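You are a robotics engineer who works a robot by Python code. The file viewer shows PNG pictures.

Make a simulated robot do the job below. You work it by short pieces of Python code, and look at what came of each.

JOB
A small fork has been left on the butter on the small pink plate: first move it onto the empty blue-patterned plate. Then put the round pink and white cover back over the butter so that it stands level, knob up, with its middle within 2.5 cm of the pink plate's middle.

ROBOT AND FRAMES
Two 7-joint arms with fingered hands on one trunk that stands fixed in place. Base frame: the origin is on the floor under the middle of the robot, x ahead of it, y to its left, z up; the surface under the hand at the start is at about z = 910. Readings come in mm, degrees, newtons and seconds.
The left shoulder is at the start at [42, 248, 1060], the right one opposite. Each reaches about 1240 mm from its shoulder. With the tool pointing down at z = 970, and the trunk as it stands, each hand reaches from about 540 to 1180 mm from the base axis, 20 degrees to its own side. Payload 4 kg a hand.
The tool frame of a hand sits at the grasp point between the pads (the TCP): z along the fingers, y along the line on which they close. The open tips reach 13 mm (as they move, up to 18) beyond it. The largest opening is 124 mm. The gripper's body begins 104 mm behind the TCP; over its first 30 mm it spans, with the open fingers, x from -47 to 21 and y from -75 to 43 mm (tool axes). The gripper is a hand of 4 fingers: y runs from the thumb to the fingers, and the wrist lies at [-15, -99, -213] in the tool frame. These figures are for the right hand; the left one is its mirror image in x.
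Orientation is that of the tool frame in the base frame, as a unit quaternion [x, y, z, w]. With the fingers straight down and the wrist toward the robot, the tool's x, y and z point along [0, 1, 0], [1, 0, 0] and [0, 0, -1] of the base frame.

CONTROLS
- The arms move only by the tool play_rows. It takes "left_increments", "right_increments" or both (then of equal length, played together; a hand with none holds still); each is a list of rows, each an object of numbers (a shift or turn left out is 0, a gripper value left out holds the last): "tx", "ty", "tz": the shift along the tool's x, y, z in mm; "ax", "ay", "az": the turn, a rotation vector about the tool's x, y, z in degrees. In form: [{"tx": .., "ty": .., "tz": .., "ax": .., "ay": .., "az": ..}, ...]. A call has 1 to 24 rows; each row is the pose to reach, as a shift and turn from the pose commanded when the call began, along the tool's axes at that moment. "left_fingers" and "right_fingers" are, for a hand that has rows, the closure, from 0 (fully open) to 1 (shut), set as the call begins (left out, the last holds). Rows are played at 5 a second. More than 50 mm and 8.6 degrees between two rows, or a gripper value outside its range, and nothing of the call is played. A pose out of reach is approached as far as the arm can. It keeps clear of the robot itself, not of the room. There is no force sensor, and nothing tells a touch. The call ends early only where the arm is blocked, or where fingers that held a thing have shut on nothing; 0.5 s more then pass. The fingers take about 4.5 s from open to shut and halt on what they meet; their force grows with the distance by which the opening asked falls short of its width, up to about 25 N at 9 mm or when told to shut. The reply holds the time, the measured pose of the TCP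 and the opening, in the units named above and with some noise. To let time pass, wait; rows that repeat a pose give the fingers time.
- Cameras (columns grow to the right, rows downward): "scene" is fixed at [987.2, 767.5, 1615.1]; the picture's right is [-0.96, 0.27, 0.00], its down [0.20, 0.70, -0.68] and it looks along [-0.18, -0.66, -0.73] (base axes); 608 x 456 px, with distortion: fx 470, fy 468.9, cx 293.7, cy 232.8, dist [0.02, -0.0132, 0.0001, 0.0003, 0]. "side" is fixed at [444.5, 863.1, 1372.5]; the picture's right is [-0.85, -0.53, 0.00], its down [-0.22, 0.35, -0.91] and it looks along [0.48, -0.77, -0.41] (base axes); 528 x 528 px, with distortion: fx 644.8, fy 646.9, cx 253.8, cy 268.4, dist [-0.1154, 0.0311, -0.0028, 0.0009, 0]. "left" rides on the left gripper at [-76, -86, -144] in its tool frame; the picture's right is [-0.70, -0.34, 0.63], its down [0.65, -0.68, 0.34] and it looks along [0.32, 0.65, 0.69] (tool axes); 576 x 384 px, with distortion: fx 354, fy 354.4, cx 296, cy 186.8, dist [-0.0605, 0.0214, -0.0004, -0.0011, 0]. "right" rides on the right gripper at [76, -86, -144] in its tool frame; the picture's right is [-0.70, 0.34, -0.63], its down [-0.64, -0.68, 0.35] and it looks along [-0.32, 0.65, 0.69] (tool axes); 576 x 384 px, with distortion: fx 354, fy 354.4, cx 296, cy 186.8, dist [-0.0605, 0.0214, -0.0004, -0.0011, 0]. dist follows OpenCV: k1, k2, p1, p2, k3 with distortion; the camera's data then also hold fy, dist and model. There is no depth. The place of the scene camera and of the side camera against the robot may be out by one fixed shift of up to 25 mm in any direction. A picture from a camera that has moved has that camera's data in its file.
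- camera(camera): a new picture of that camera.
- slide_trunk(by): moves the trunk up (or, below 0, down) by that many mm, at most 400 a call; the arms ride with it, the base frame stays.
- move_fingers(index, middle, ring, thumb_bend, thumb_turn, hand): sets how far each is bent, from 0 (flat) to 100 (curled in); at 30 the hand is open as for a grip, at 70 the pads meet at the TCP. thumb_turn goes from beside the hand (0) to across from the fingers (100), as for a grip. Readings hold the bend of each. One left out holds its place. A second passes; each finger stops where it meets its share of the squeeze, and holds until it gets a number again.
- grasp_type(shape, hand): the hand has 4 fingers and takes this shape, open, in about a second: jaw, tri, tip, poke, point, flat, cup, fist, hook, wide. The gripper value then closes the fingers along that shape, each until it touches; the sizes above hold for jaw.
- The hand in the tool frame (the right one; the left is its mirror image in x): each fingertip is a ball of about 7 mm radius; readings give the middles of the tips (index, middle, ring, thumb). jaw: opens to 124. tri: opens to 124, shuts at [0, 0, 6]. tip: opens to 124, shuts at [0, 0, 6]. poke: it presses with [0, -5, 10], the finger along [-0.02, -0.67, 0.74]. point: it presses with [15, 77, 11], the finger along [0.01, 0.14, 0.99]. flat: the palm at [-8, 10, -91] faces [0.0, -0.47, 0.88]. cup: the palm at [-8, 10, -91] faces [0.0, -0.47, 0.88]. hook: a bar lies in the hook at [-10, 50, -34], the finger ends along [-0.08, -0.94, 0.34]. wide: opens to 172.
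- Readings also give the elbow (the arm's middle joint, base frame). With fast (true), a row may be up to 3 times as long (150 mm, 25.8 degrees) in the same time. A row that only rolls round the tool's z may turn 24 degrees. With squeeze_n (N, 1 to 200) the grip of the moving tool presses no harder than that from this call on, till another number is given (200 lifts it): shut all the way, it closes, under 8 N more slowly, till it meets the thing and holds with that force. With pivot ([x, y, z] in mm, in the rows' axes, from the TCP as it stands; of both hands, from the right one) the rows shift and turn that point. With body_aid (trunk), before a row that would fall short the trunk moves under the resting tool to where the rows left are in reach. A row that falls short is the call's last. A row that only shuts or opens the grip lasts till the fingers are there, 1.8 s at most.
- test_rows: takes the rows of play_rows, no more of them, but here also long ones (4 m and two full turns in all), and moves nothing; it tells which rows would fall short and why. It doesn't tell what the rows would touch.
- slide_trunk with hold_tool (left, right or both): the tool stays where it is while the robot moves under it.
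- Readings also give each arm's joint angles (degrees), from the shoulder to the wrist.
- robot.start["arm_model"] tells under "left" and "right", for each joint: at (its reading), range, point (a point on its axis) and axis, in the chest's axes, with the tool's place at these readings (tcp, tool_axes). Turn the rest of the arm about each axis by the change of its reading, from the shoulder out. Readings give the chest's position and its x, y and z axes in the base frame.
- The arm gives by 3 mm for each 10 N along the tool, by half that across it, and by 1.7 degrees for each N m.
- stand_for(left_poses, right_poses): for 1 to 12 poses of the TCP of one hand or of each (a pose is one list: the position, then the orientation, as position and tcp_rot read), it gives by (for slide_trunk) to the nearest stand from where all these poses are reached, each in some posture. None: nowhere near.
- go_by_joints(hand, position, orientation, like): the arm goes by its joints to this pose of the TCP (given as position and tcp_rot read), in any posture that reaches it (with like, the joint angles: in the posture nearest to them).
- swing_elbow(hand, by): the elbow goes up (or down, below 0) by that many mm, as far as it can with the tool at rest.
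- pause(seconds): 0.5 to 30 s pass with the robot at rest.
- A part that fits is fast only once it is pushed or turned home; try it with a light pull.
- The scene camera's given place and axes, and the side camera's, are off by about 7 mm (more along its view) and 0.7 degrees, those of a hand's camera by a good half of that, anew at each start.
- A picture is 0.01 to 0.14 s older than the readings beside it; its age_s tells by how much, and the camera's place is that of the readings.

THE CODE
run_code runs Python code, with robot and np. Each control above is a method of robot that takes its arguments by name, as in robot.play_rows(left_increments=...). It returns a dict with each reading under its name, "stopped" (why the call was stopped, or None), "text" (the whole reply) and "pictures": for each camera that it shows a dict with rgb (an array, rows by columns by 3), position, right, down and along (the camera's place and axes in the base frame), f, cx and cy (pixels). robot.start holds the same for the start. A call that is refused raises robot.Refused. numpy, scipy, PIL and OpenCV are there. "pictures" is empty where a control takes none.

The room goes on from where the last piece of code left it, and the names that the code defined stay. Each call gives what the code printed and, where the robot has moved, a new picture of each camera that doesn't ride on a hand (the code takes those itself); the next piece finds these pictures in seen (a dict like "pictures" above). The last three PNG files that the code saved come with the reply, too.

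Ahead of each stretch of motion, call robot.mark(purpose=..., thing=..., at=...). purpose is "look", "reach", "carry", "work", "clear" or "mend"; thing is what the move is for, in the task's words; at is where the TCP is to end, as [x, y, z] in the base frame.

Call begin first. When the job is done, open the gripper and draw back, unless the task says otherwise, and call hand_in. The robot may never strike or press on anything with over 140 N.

Request:
begin()

```text
The code runs in /workdir/runs/start0.
time_s: 0.0
left_position: [711.0, 440.3, 1100.6]
left_tcp_rot: [0.707, 0.707, -0.001, 0.0]
left_gripper_width: 123.7
left_shape: jaw
left_bend: [30.0, 30.0, 30.0, 30.0, 98.0]
left_fingertips: [[-8.3, 68.5, 5.1], [8.7, 68.7, 4.3], [25.2, 70.0, 0.2], [-0.1, -69.1, 2.0]]
left_joint angles: [-10.0, 124.8, 27.5, 107.2, 100.7, -53.4, 38.0]
left_elbow: [173.0, 665.1, 1344.9]
right_position: [850.2, -221.4, 1123.5]
right_tcp_rot: [0.707, 0.707, -0.001, -0.001]
right_gripper_width: 124.0
right_shape: jaw
right_bend: [30.0, 30.0, 30.0, 30.0, 98.0]
right_fingertips: [[7.9, 68.6, 5.2], [-9.1, 69.2, 5.1], [-25.9, 68.8, -0.7], [-0.2, -68.7, 0.2]]
right_joint angles: [101.4, 38.3, -60.8, 90.3, -116.7, 95.4, -136.2]
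right_elbow: [469.8, -544.9, 1097.0]
trunk travel left (down, up): [-224.0, 254.0]
chest position: [8.9, 1.3, 1063.2]
chest axes: [[0.9872, -0.0004, -0.1596], [0.0002, 1.0, -0.0012], [0.1596, 0.0012, 0.9872]]
at 0 s; pictures: scene, side
```

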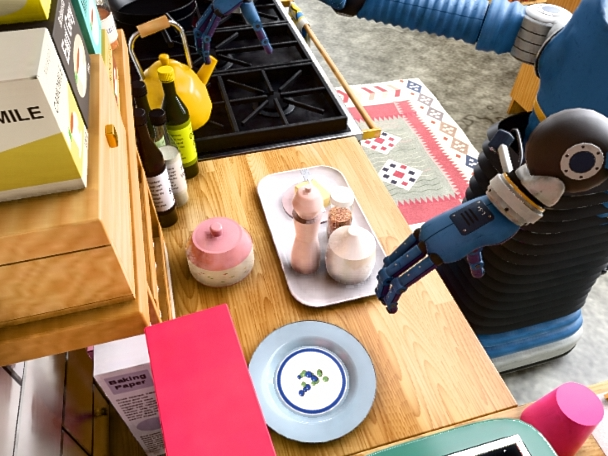

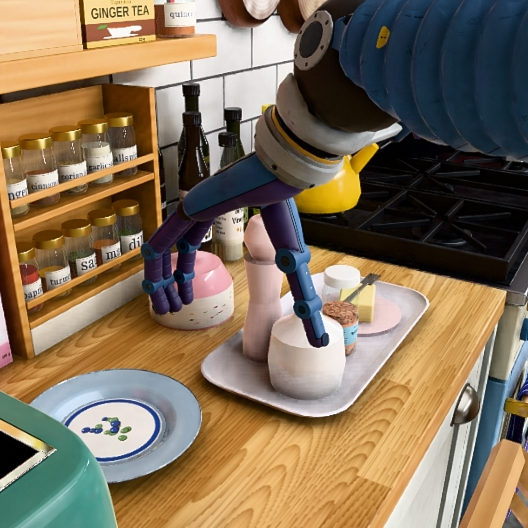

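```python
from PIL import Image
import json
print(robot.start.keys())
P={}
for c in ['scene','side','left','right']:
    r=robot.camera(camera=c)
    P[c]=r['pictures'][c]
    print(c,{k:v for k,v in P[c].items() if k!='rgb'})
print(robot.start['arm_model'])
def crop(p,box,s,name):
    im=Image.fromarray(np.asarray(p['rgb']).astype('uint8')).crop(box)
    im=im.resize((int(im.width*s),int(im.height*s)),Image.BICUBIC); im.save(name); return im
crop(P['left'],(0,0,576,384),2,'l.png')
crop(P['right'],(0,0,576,384),2,'r.png')
crop(P['scene'],(170,140,410,320),5,'sc.png')
```

```text
dict_keys(['stopped', 'text', 'time_s', 'left_position', 'left_tcp_rot', 'left_gripper_width', 'left_shape', 'left_bend', 'left_fingertips', 'left_joint angles', 'left_elbow', 'right_position', 'right_tcp_rot', 'right_gripper_width', 'right_shape', 'right_bend', 'right_fingertips', 'right_joint angles', 'right_elbow', 'trunk travel left (down, up)', 'chest position', 'chest axes', 'pictures', 'arm_model'])
scene {'position': array([ 987.2,  767.5, 1615.1]), 'right': array([-0.9635,  0.2676,  0.    ]), 'down': array([ 0.1954,  0.7034, -0.6834]), 'along': array([-0.1829, -0.6585, -0.7301]), 'f': 470.0, 'cx': 293.7, 'cy': 232.8, 'fy': 468.9, 'dist': array([ 0.02  , -0.0132,  0.0001,  0.0003,  0.    ]), 'model': 'radial', 'age_s': 0.08}
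side {'position': array([ 444.5,  863.1, 1372.5]), 'right': array([-0.8485, -0.5292,  0.    ]), 'down': array([-0.2183,  0.35  , -0.911 ]), 'along': array([ 0.4821, -0.773 , -0.4125]), 'f': 644.8, 'cx': 253.8, 'cy': 268.4, 'fy': 646.9, 'dist': array([-0.1154,  0.0311, -0.0028,  0.0009,  0.    ]), 'model': 'radial', 'age_s': 0.072}
left {'position': array([ 626.4,  362.3, 1244.8]), 'right': array([-0.3388, -0.6968, -0.6323]), 'down': array([-0.6819,  0.6449, -0.3453]), 'along': array([ 0.6483,  0.3141, -0.6936]), 'f': 354.0, 'cx': 296.0, 'cy': 186.8, 'fy': 354.4, 'dist': array([-0.0605,  0.0214, -0.0004, -0.0011,  0.    ]), 'model': 'radial', 'age_s': 0.099}
right {'position': array([ 766.6, -145.5, 1267.6]), 'right': array([ 0.3372, -0.6957,  0.6342]), 'down': array([-0.6819, -0.645 , -0.3451]), 'along': array([ 0.6492, -0.3161, -0.6919]), 'f': 354.0, 'cx': 296.0, 'cy': 186.8, 'fy': 354.4, 'dist': array([-0.0605,  0.0214, -0.0004, -0.0011,  0.    ]), 'model': 'radial', 'age_s': 0.1}
{'left': {'at': [-9.99, 124.83, 27.46, 107.21, 100.66, -53.38, 38.0], 'range': [[-66.0, 170.0], [-23.0, 147.0], [-147.0, 147.0], [2.0, 144.0], [-164.0, 164.0], [-115.0, 115.0], [-172.0, 172.0]], 'point': [[34.1, 161.4, 1.5], [34.1, 246.8, 1.6], [49.1, 374.7, 89.6], [118.3, 663.6, 303.1], [265.1, 613.5, 332.3], [548.4, 452.1, 347.5], [588.3, 452.1, 309.6]], 'axis': [[0.0002, -1.0, -0.0012], [0.9857, 0.0004, -0.1684], [-0.096, -0.8202, -0.564], [0.3318, 0.5078, -0.795], [-0.868, 0.4944, -0.0465], [-0.4244, -0.7872, -0.4473], [-0.7246, -0.0009, 0.6892]], 'slides': [False, False, False, False, False, False, False], 'tcp': [681.1, 437.4, 153.4], 'tool_axes': [[0.0002, 1.0, 0.0015], [0.9865, -0.0004, 0.164], [0.164, 0.0015, -0.9865]]}, 'right': {'at': [101.37, 38.25, -60.84, 90.25, -116.69, 95.4, -136.23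], 'range': [[-66.0, 170.0], [-23.0, 147.0], [-147.0, 147.0], [2.0, 144.0], [-164.0, 164.0], [-115.0, 115.0], [-172.0, 172.0]], 'point': [[34.2, -164.1, 1.1], [34.2, -249.4, 1.0], [154.2, -346.0, 25.7], [449.9, -546.3, 104.7], [543.7, -463.1, 200.7], [683.3, -238.6, 392.2], [723.1, -238.6, 354.2]], 'axis': [[0.0002, -1.0, -0.0012], [0.2023, 0.0012, -0.9793], [0.7692, -0.6192, 0.1581], [-0.472, -0.3836, 0.7938], [0.4275, 0.6879, 0.5866], [-0.4769, 0.7228, -0.5001], [0.7244, 0.001, -0.6894]], 'slides': [False, False, False, False, False, False, False], 'tcp': [815.9, -223.4, 198.1], 'tool_axes': [[0.0, 1.0, 0.0014], [0.9865, -0.0002, 0.1637], [0.1637, 0.0014, -0.9865]]}}
at 0 s; pictures: l.png, r.png, sc.png
```

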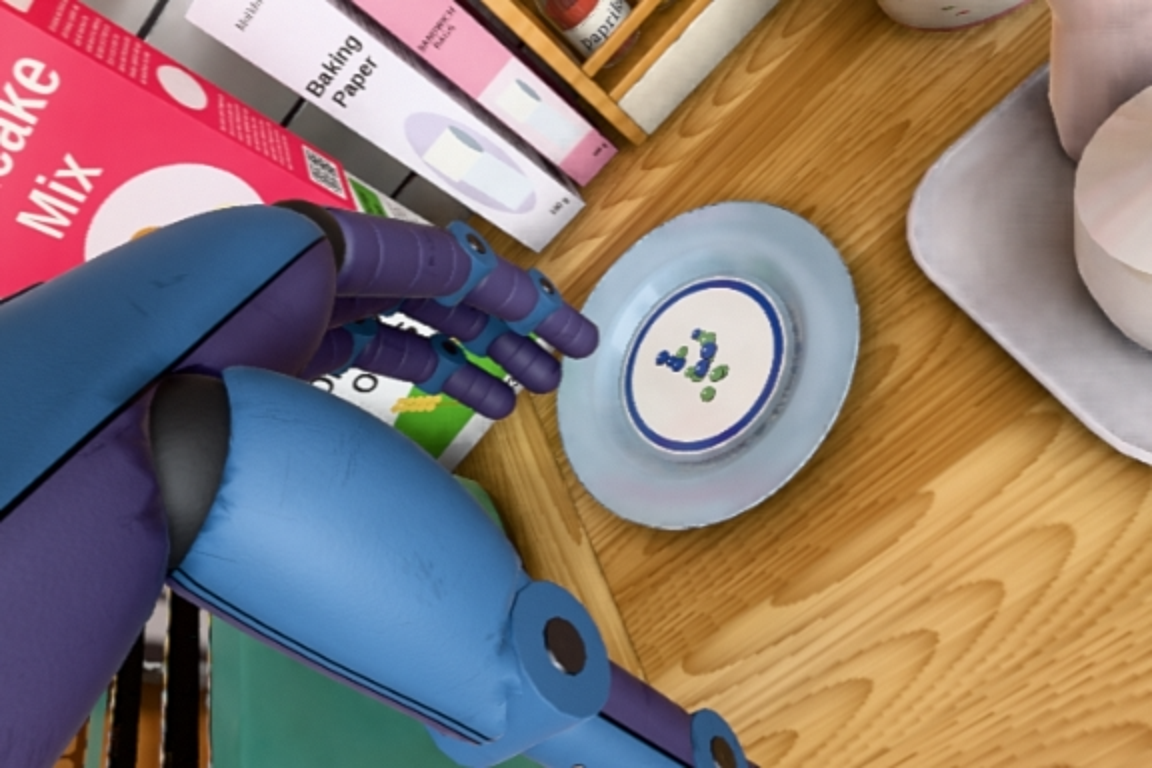

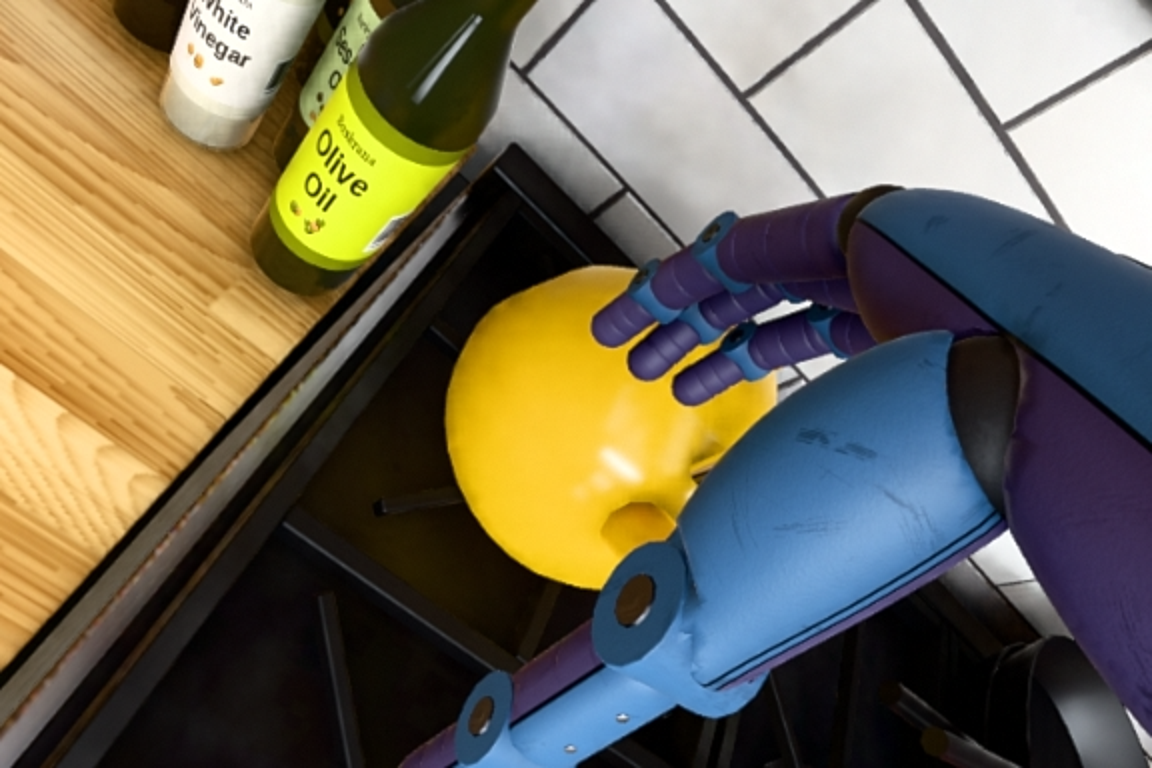

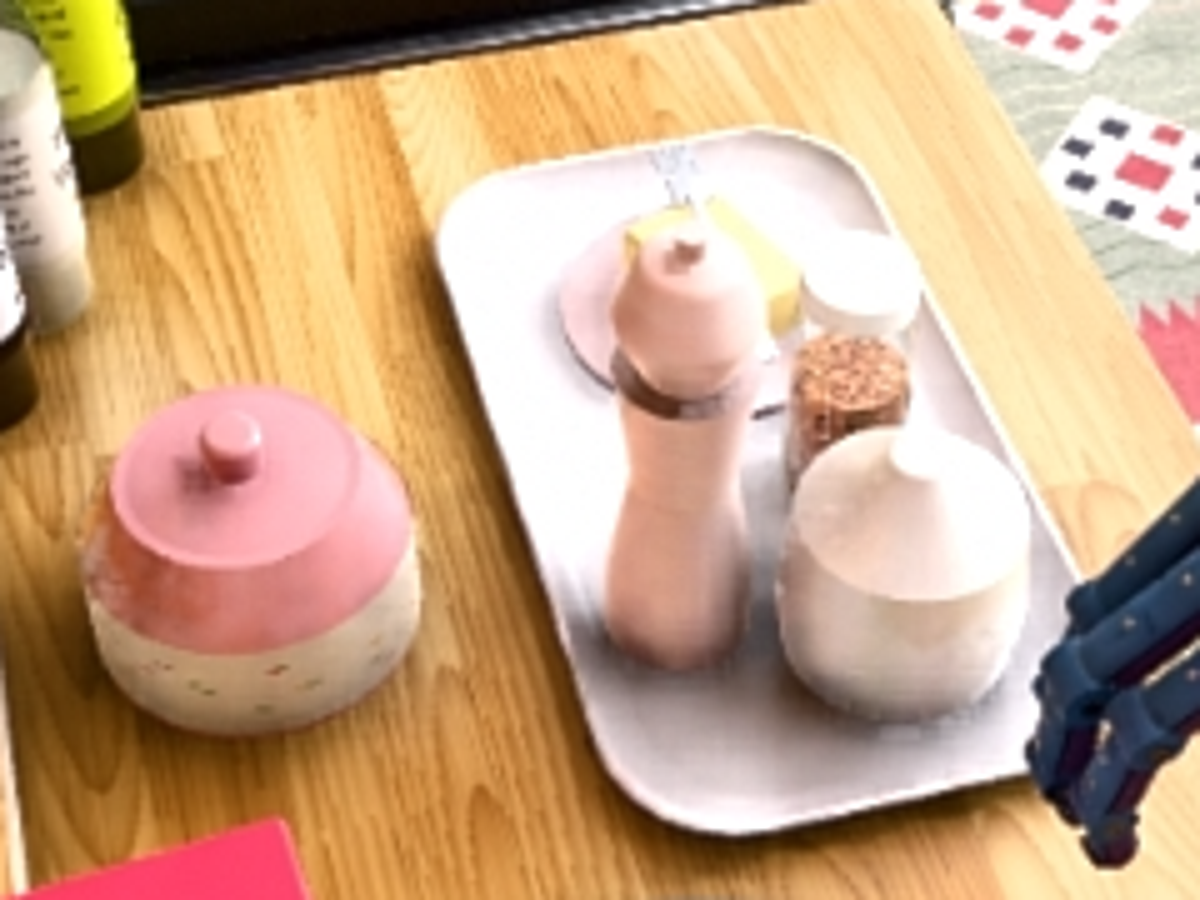

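```python
import cv2
from scipy.spatial.transform import Rotation as Rot
def K(p): return np.array([[p['f'],0,p['cx']],[0,p['fy'],p['cy']],[0,0,1.]])
def Rm(p): return np.array([p['right'],p['down'],p['along']],float)
def ray(p,uv):
    n=cv2.undistortPoints(np.array([[uv]],float),K(p),np.array(p['dist'],float))[0,0]
    d=Rm(p).T@np.array([n[0],n[1],1.]); return np.array(p['position'],float),d/np.linalg.norm(d)
def onz(p,uv,z):
    o,d=ray(p,uv); return o+d*(z-o[2])/d[2]
def proj(p,X):
    X=np.atleast_2d(np.array(X,float)); c=(X-p['position'])@Rm(p).T
    uv,_=cv2.projectPoints(c,np.zeros(3),np.zeros(3),K(p),np.array(p['dist'],float)); return uv[:,0,:]
def tri(*obs):
    A=np.zeros((3,3));b=np.zeros(3);rs=[]
    for p,uv in obs:
        o,d=ray(p,uv);M=np.eye(3)-np.outer(d,d);A+=M;b+=M@o;rs.append((o,M))
    X=np.linalg.solve(A,b); return X,[round(float(np.linalg.norm(M@(X-o))),1) for o,M in rs]
def avgpic(c,n=6):
    ps=[robot.camera(camera=c)['pictures'][c] for _ in range(n)]
    p=dict(ps[0]); p['rgb']=np.mean([np.asarray(q['rgb'],float) for q in ps],0)
    for k in ['position','right','down','along']: p[k]=np.mean([q[k] for q in ps],0)
    return p
A0={c:avgpic(c) for c in ['scene','side','left','right']}
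crop(A0['side'],(300,240,440,360),8,'a.png')
crop(A0['side'],(130,190,440,430),4,'b.png')
crop(A0['scene'],(265,155,365,235),12,'c.png')
```

```text
at 0 s; pictures: a.png, b.png, c.png
```

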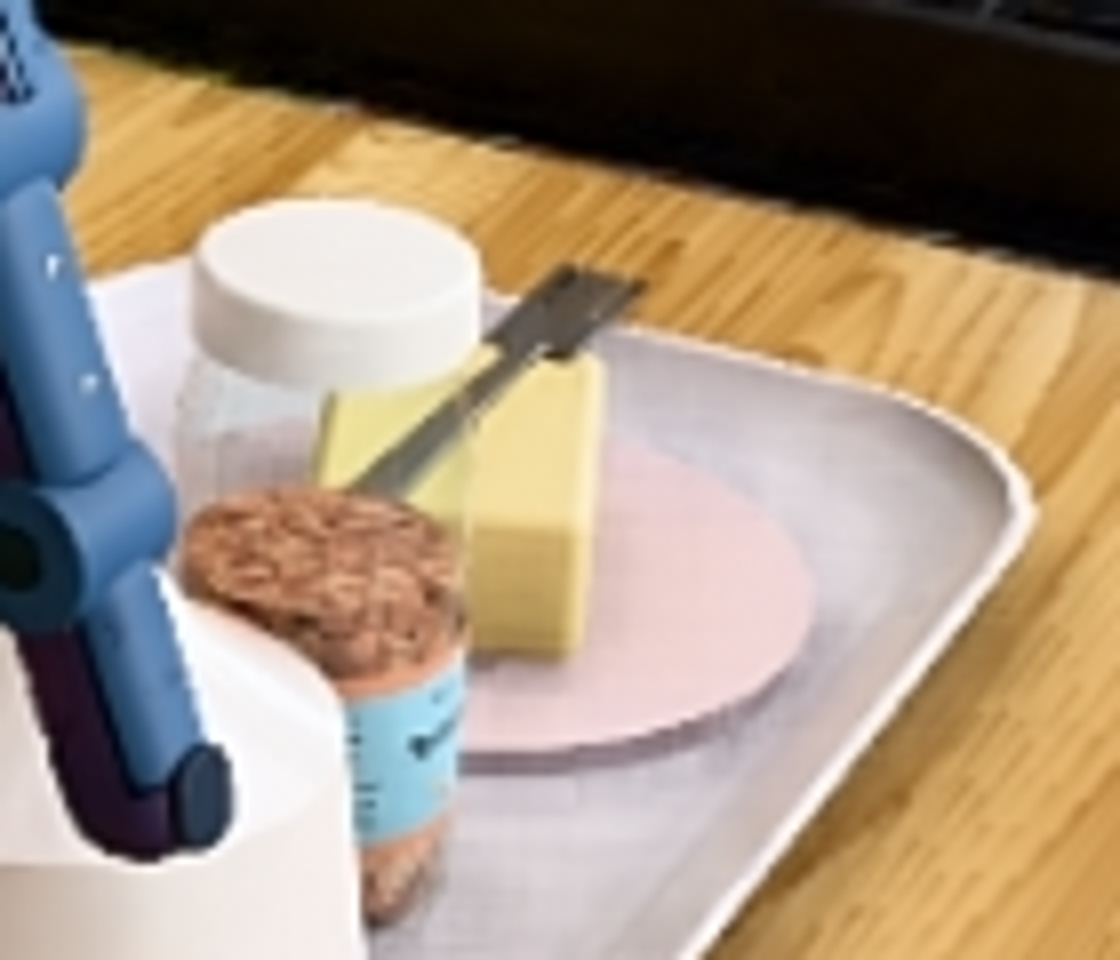

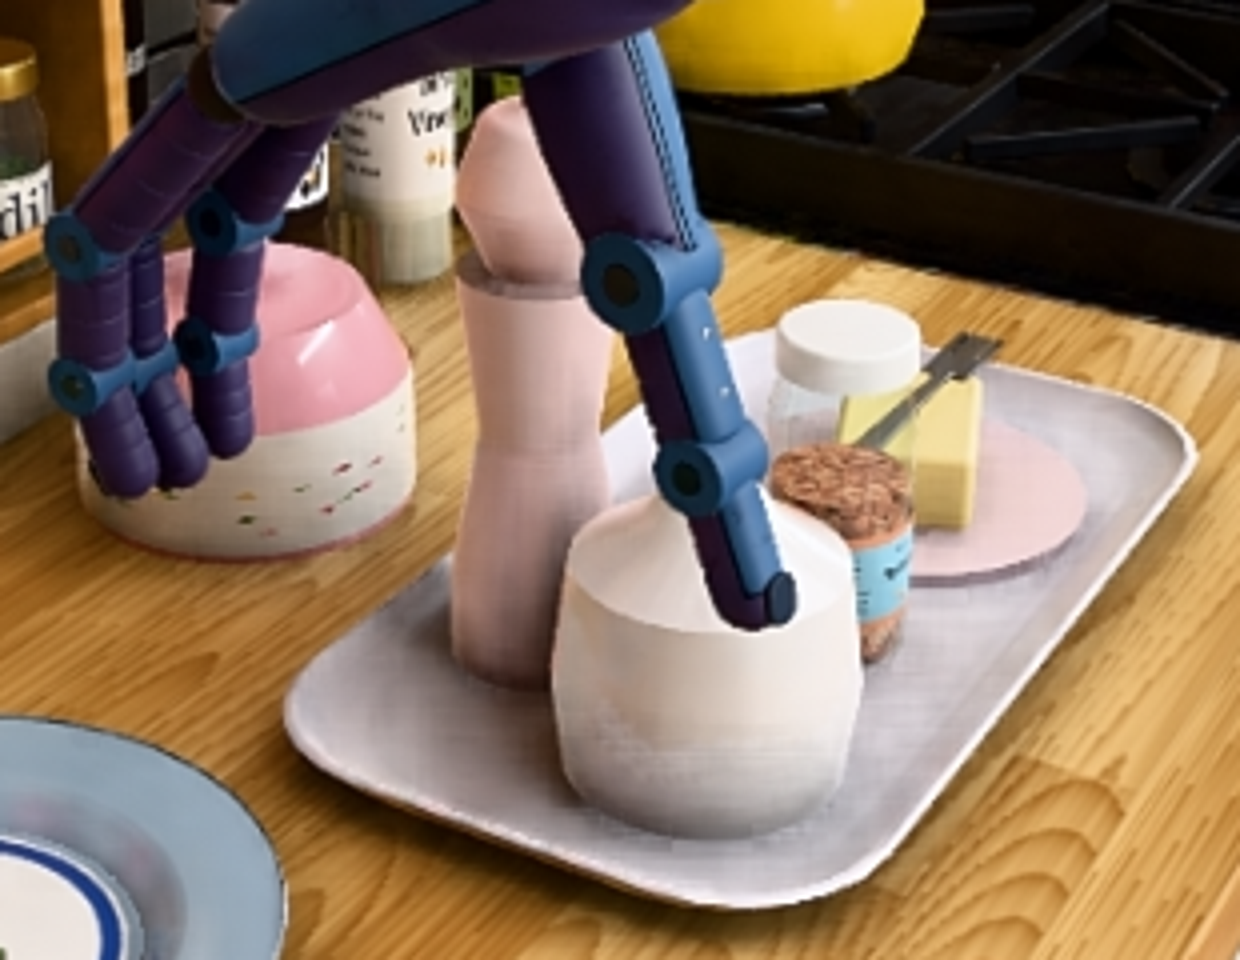

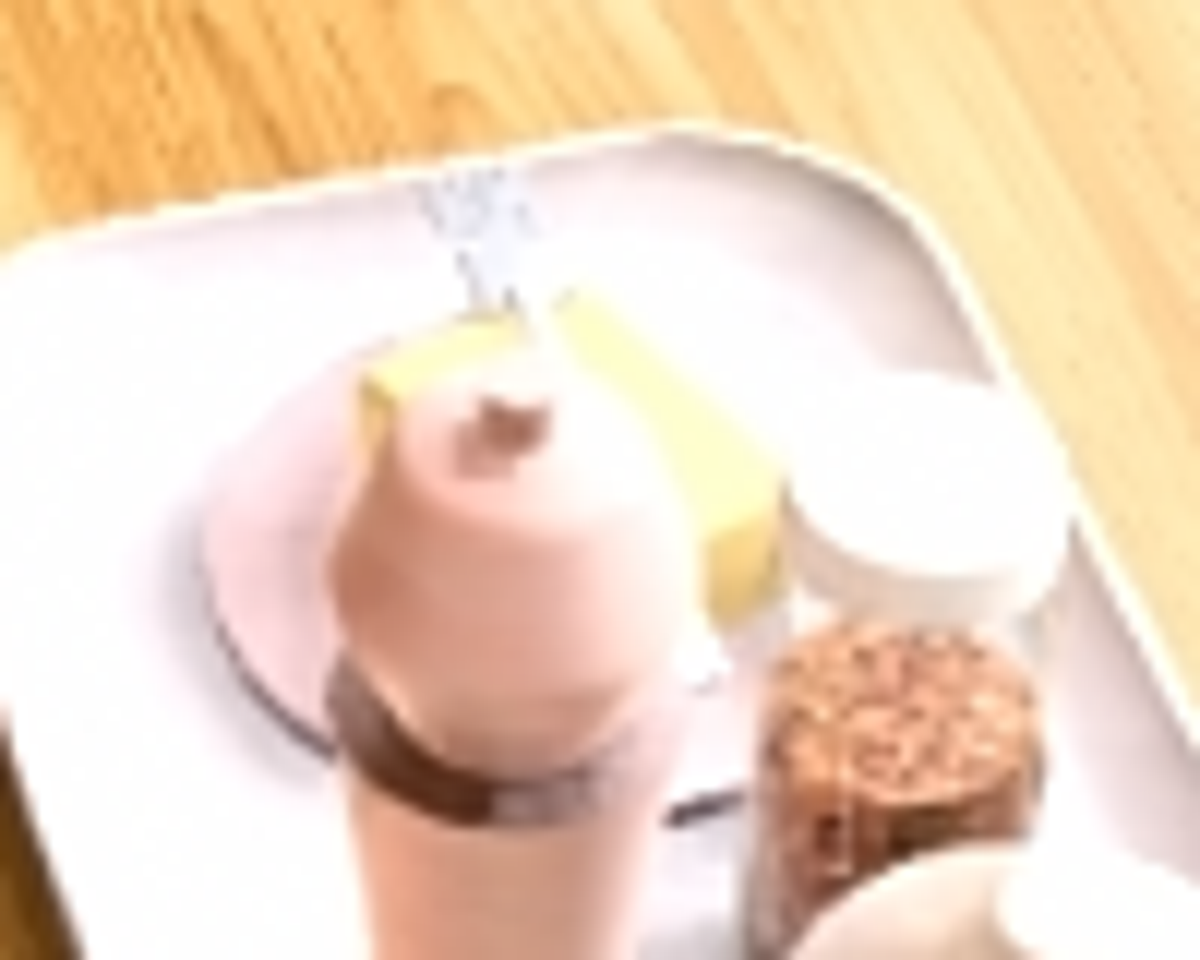

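```python
sc,sd,L0,R0=A0['scene'],A0['side'],A0['left'],A0['right']
def a(x,y): return (300+x/8-.5,240+y/8-.5)
def b(x,y): return (130+x/4-.5,190+y/4-.5)
def c(x,y): return (265+x/12-.5,155+y/12-.5)
def s5(x,y): return (170+x/5-.5,140+y/5-.5)
def h(x,y): return (x/2-.5,y/2-.5)
print('jar lid',tri((sd,a(338,258)),(sc,c(930,470))))
print('fork tip',tri((sd,a(603,272)),(sc,c(472,175))))
print('butter far -x',tri((sd,a(598,355)),(sc,c(585,285))))
print('butter near -x',tri((sd,a(580,525)),(sc,c(790,490))))
print('plate ctr',tri((sd,(112,431)),(sc,(311.5,380.5)),(L0,h(705,365))))
for p,uv in [(sd,(112,431)),(sc,(311.5,380.5)),(L0,h(705,365))]: print(onz(p,uv,915))
print('mill top',tri((sd,b(530,90)),(sc,c(512,400))))
def tips(r,hand):
    R=Rot.from_quat(r[hand+'_tcp_rot']); return np.array(r[hand+'_position'])+R.apply(r[hand+'_fingertips'])
from PIL import ImageDraw
def show(p,box,s,name,pts=None,lines=None):
    im=Image.fromarray(np.asarray(p['rgb']).clip(0,255).astype('uint8')).crop(box)
    im=im.resize((int(im.width*s),int(im.height*s)),Image.BICUBIC);d=ImageDraw.Draw(im)
    f=lambda uv:((uv[0]+.5-box[0])*s,(uv[1]+.5-box[1])*s)
    if pts is not None:
        for uv in proj(p,pts):
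            x,y=f(uv);d.line([x-6,y,x+6,y],fill=(255,0,0));d.line([x,y-6,x,y+6],fill=(255,0,0))
    for l in (lines or []):
        d.line([f(uv) for uv in proj(p,l)],fill=(0,255,0))
    im.save(name)
T=np.vstack([tips(robot.start,'left'),tips(robot.start,'right')])
show(sc,(170,0,530,456),3,'a.png',T)
show(sd,(0,200,440,528),3,'b.png',T)
show(L0,(200,80,460,290),5,'c.png',T[:4])
```

```text
jar lid (array([ 735.7104479 ,  184.1456348 , 1040.67802828]), [4.1, 4.1])
fork tip (array([755.65551832,  11.25128696, 965.81785149]), [4.4, 4.4])
butter far -x (array([743.92150199,  42.78662388, 963.78661109]), [3.9, 3.9])
butter near -x (array([724.05981757,  98.26897997, 958.68033201]), [3.9, 3.9])
plate ctr (array([878.16152029, 451.55355796, 913.34778197]), [10.0, 8.1, 7.6])
[881.16157744 462.16267893 915.        ]
[870.24051588 450.93974841 915.        ]
[878.75730216 443.75391093 915.        ]
mill top (array([ 819.33874032,  238.27762342, 1119.92404115]), [4.5, 4.5])
at 0 s; pictures: a.png, b.png, c.png
```

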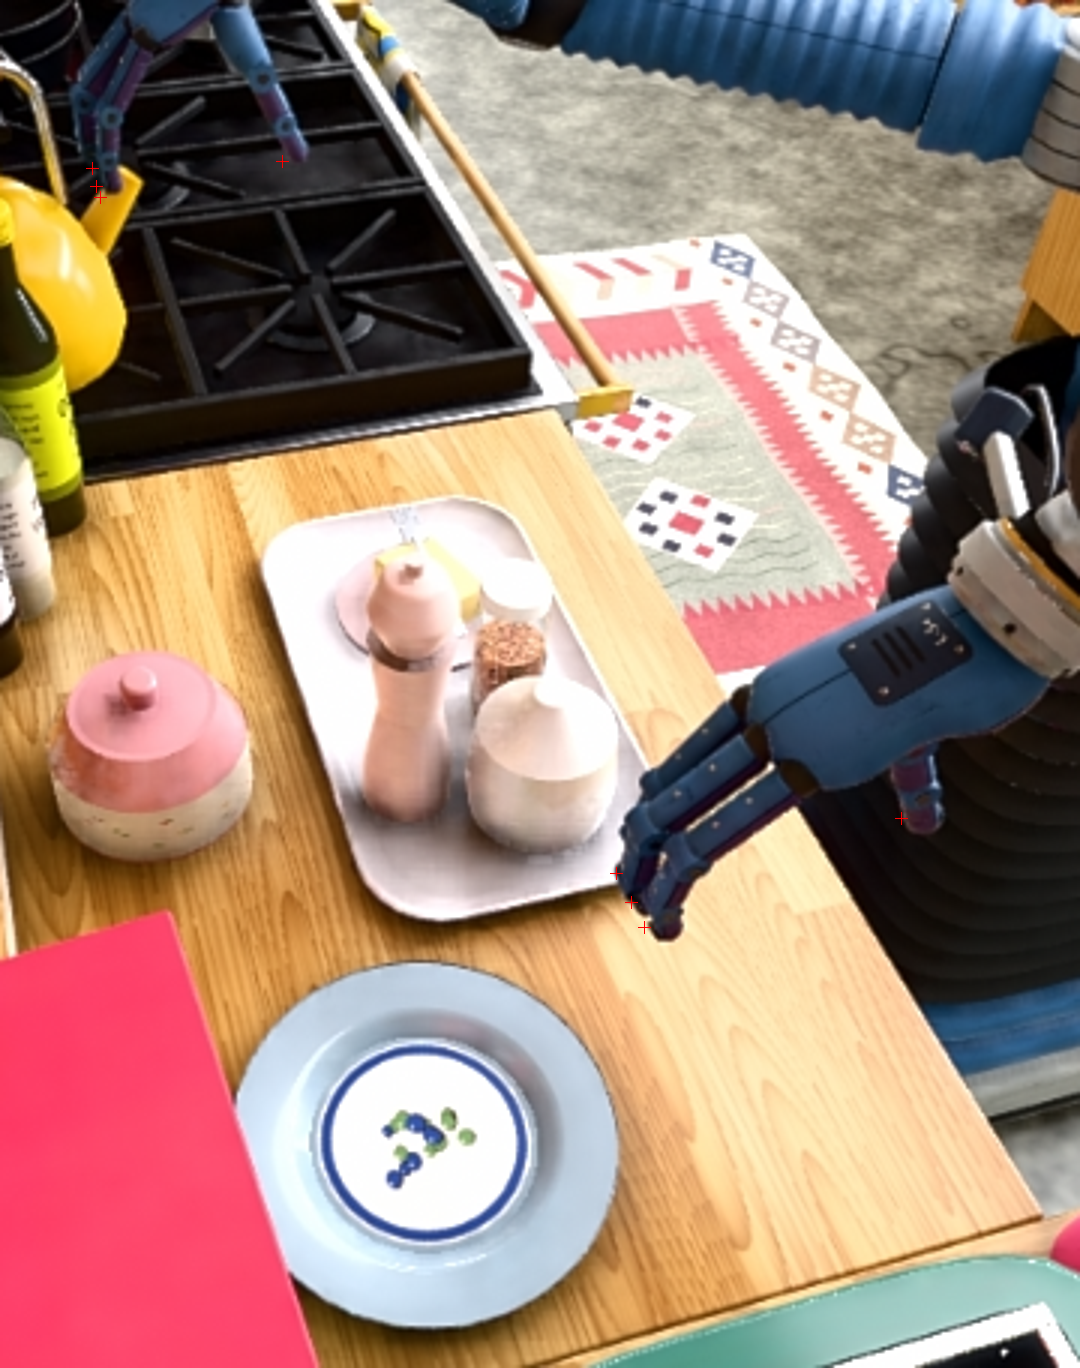

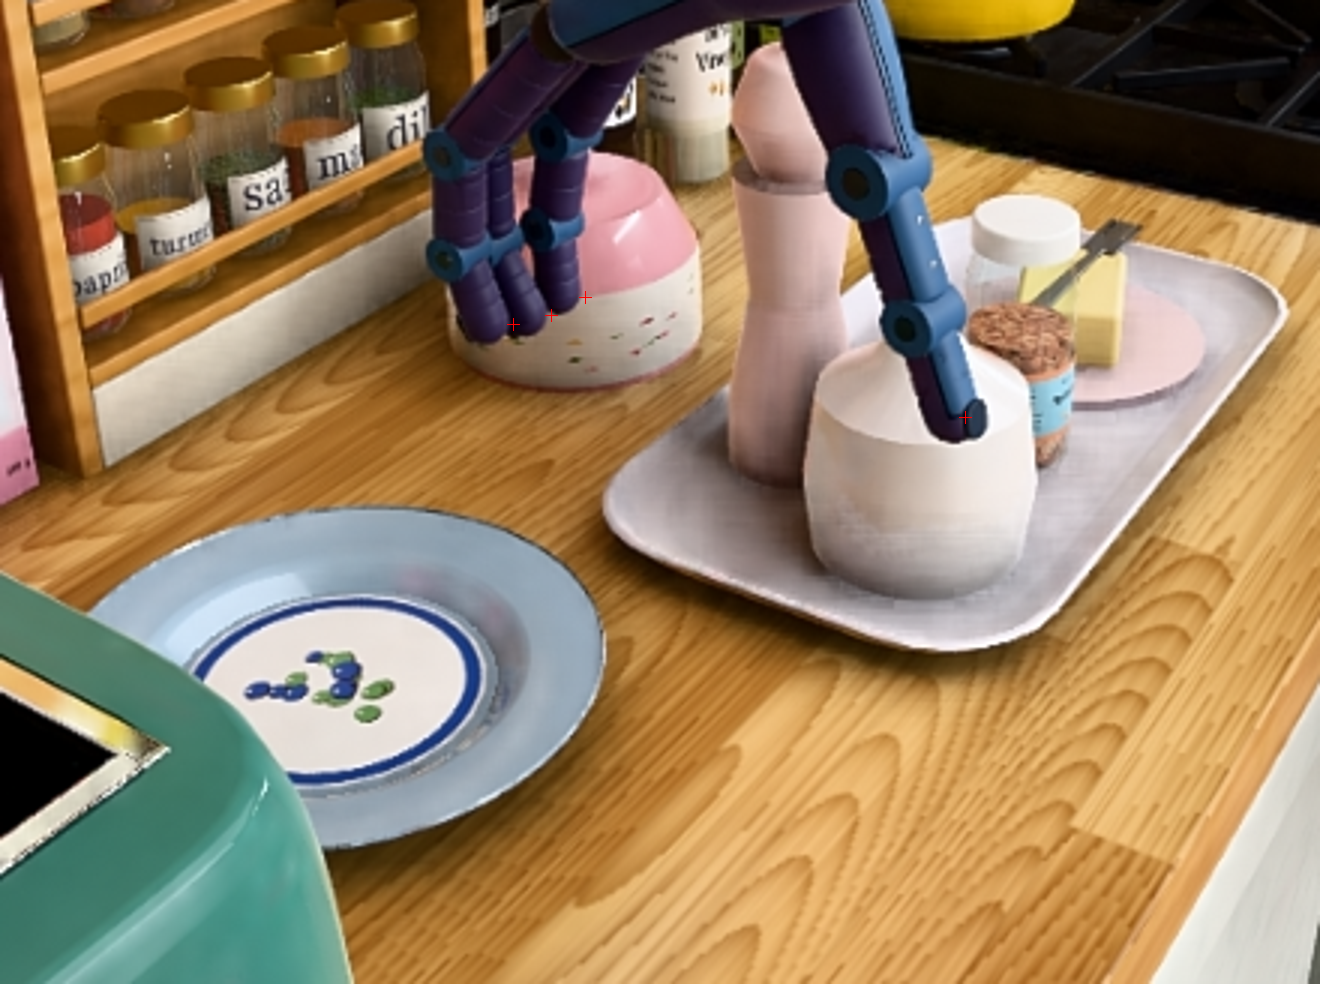

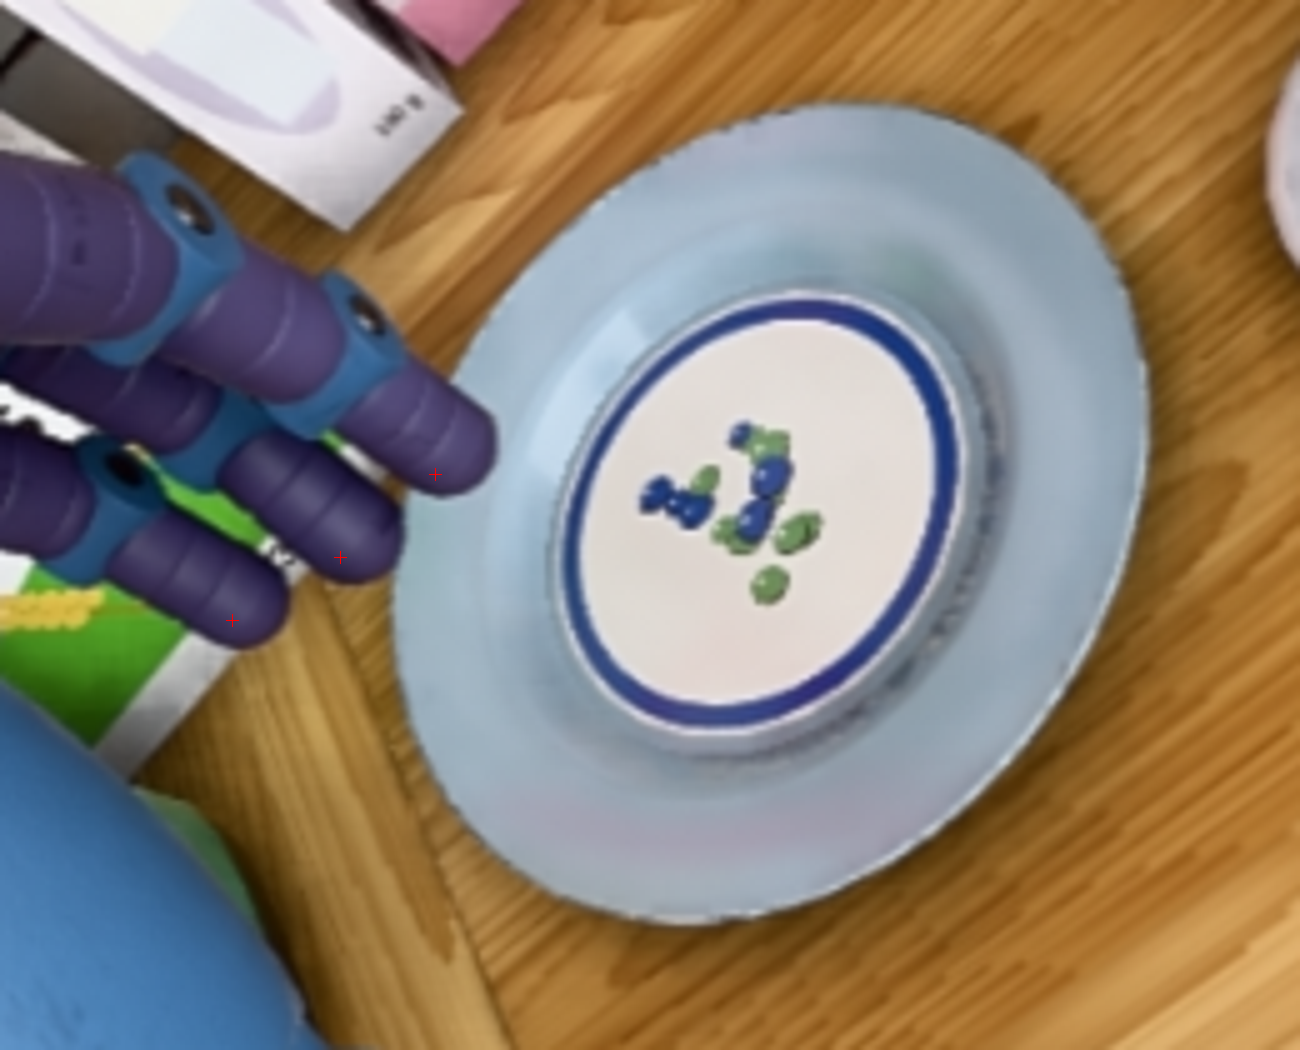

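```python
def grid(p,box,s,name,step=10,pts=None,lines=None,gam=1.0):
    q=dict(p); q['rgb']=255*(np.asarray(p['rgb'],float).clip(0,255)/255)**gam
    show(q,box,s,name,pts,lines)
    im=Image.open(name);d=ImageDraw.Draw(im)
    for u in range((box[0]//step+1)*step,box[2],step):
        x=(u+.5-box[0])*s; d.line([x,0,x,8],fill=(0,255,255)); d.text((x+2,8),str(u),fill=(255,0,255))
        for v in range((box[1]//step+1)*step,box[3],step):
            y=(v+.5-box[1])*s; d.ellipse([x-1,y-1,x+1,y+1],fill=(0,255,255))
    for v in range((box[1]//step+1)*step,box[3],step):
        y=(v+.5-box[1])*s; d.line([0,y,8,y],fill=(0,255,255)); d.text((10,y-5),str(v),fill=(255,0,255))
    im.save(name)
grid(sc,(185,10,295,80),10,'a.png',gam=.6)
grid(sc,(365,240,495,325),9,'b.png',gam=.6)
grid(R0,(270,120,400,220),9,'c.png',pts=T[4:],gam=.8)
```

```text
at 0 s; pictures: a.png, b.png, c.png
```

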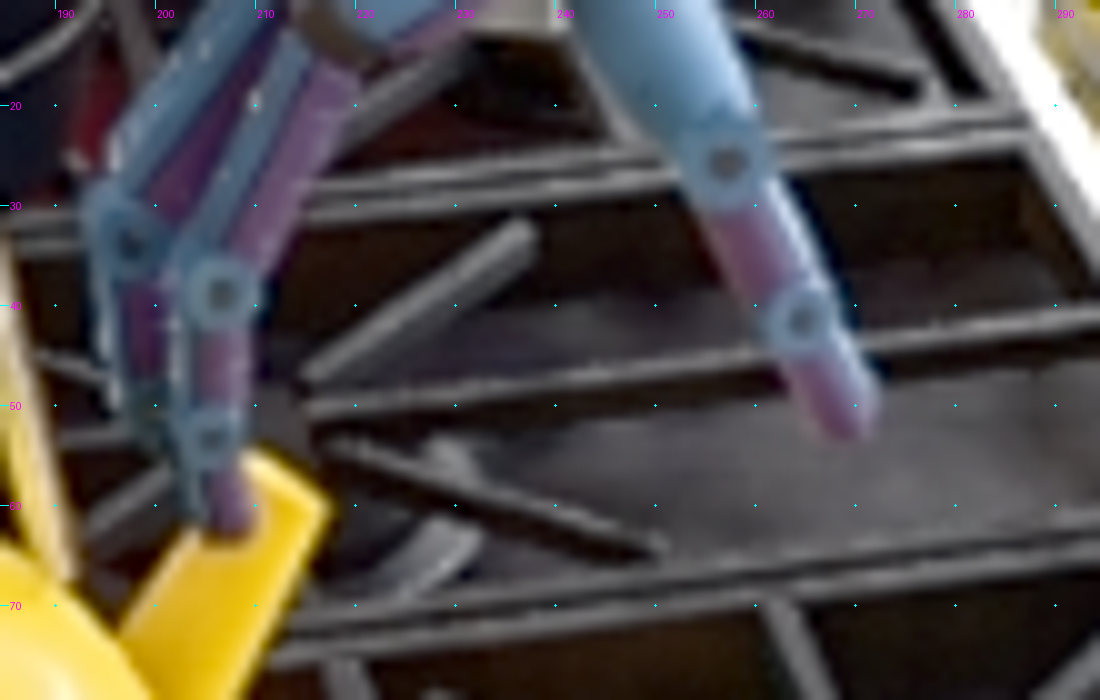

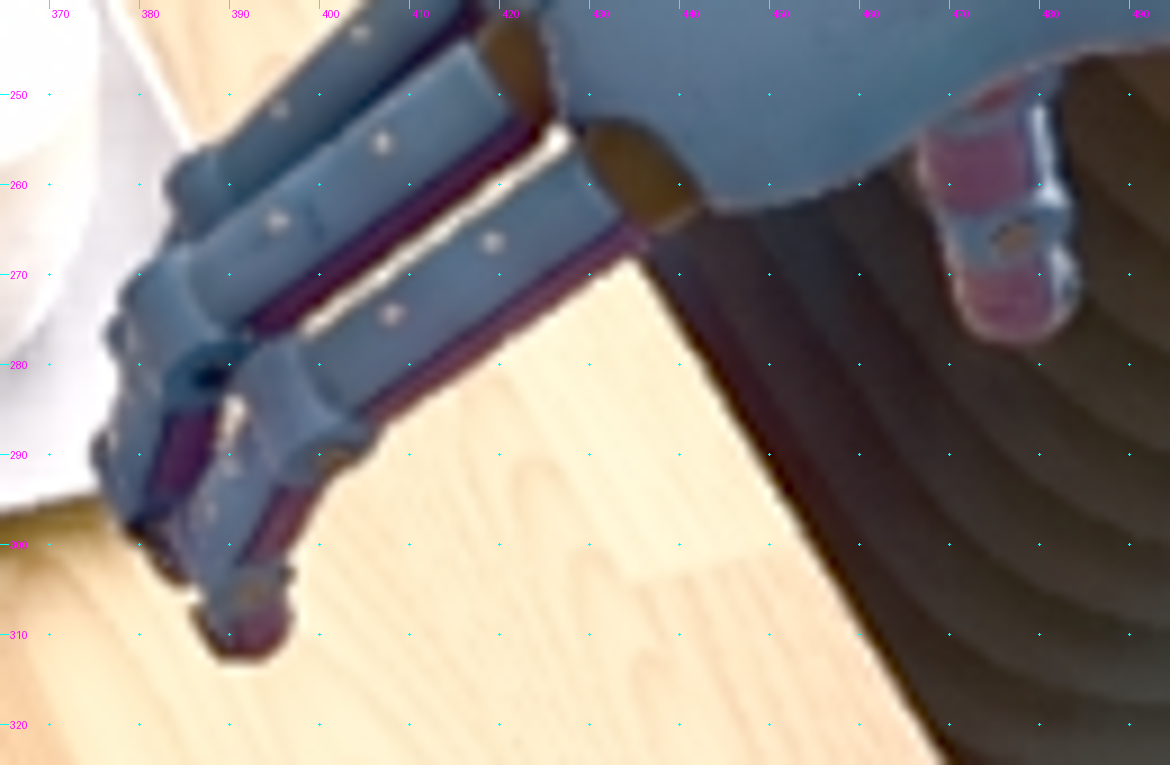

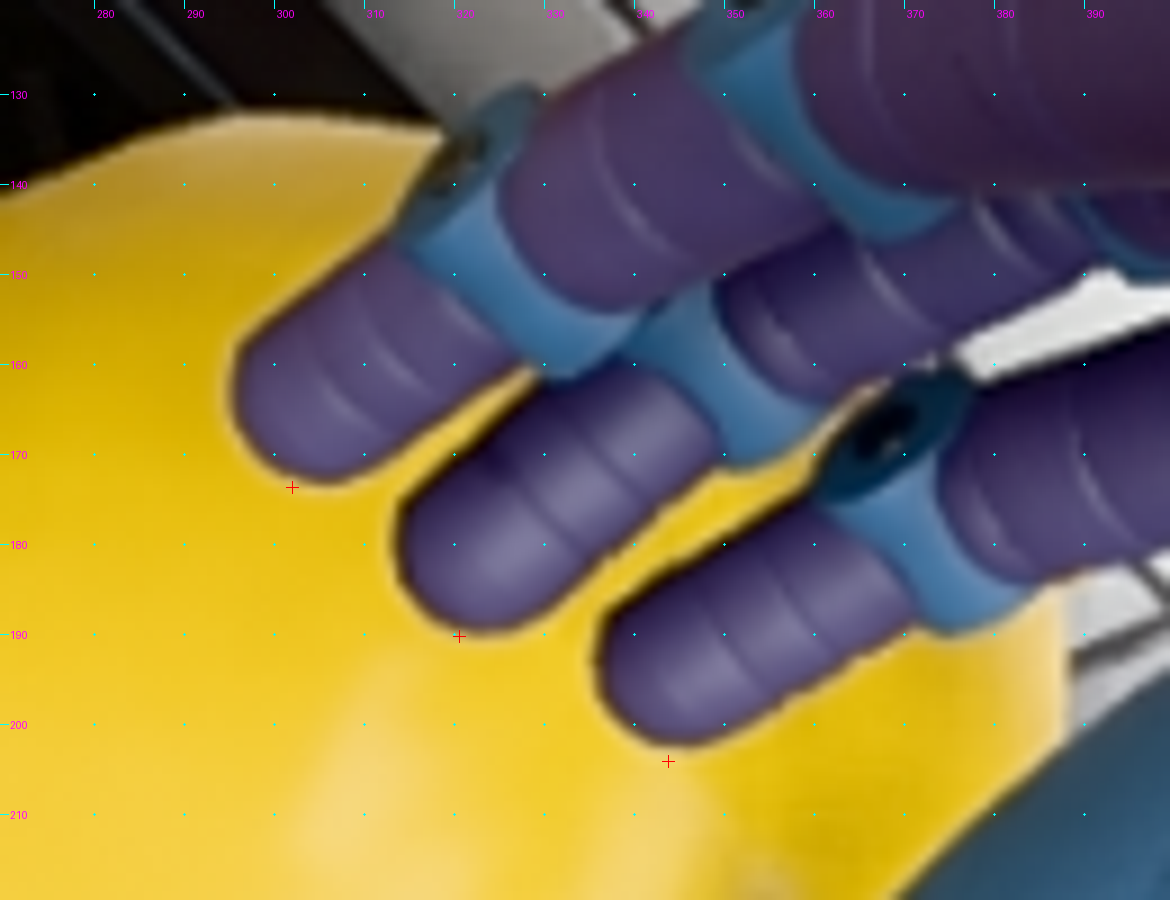

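```python
grid(sc,(0,0,304,456),3,'a.png',step=20)
grid(sd,(0,0,300,380),3.5,'b.png',step=20)
grid(sd,(380,220,528,420),6,'c.png',step=20)
```

```text
at 0 s; pictures: a.png, b.png, c.png
```

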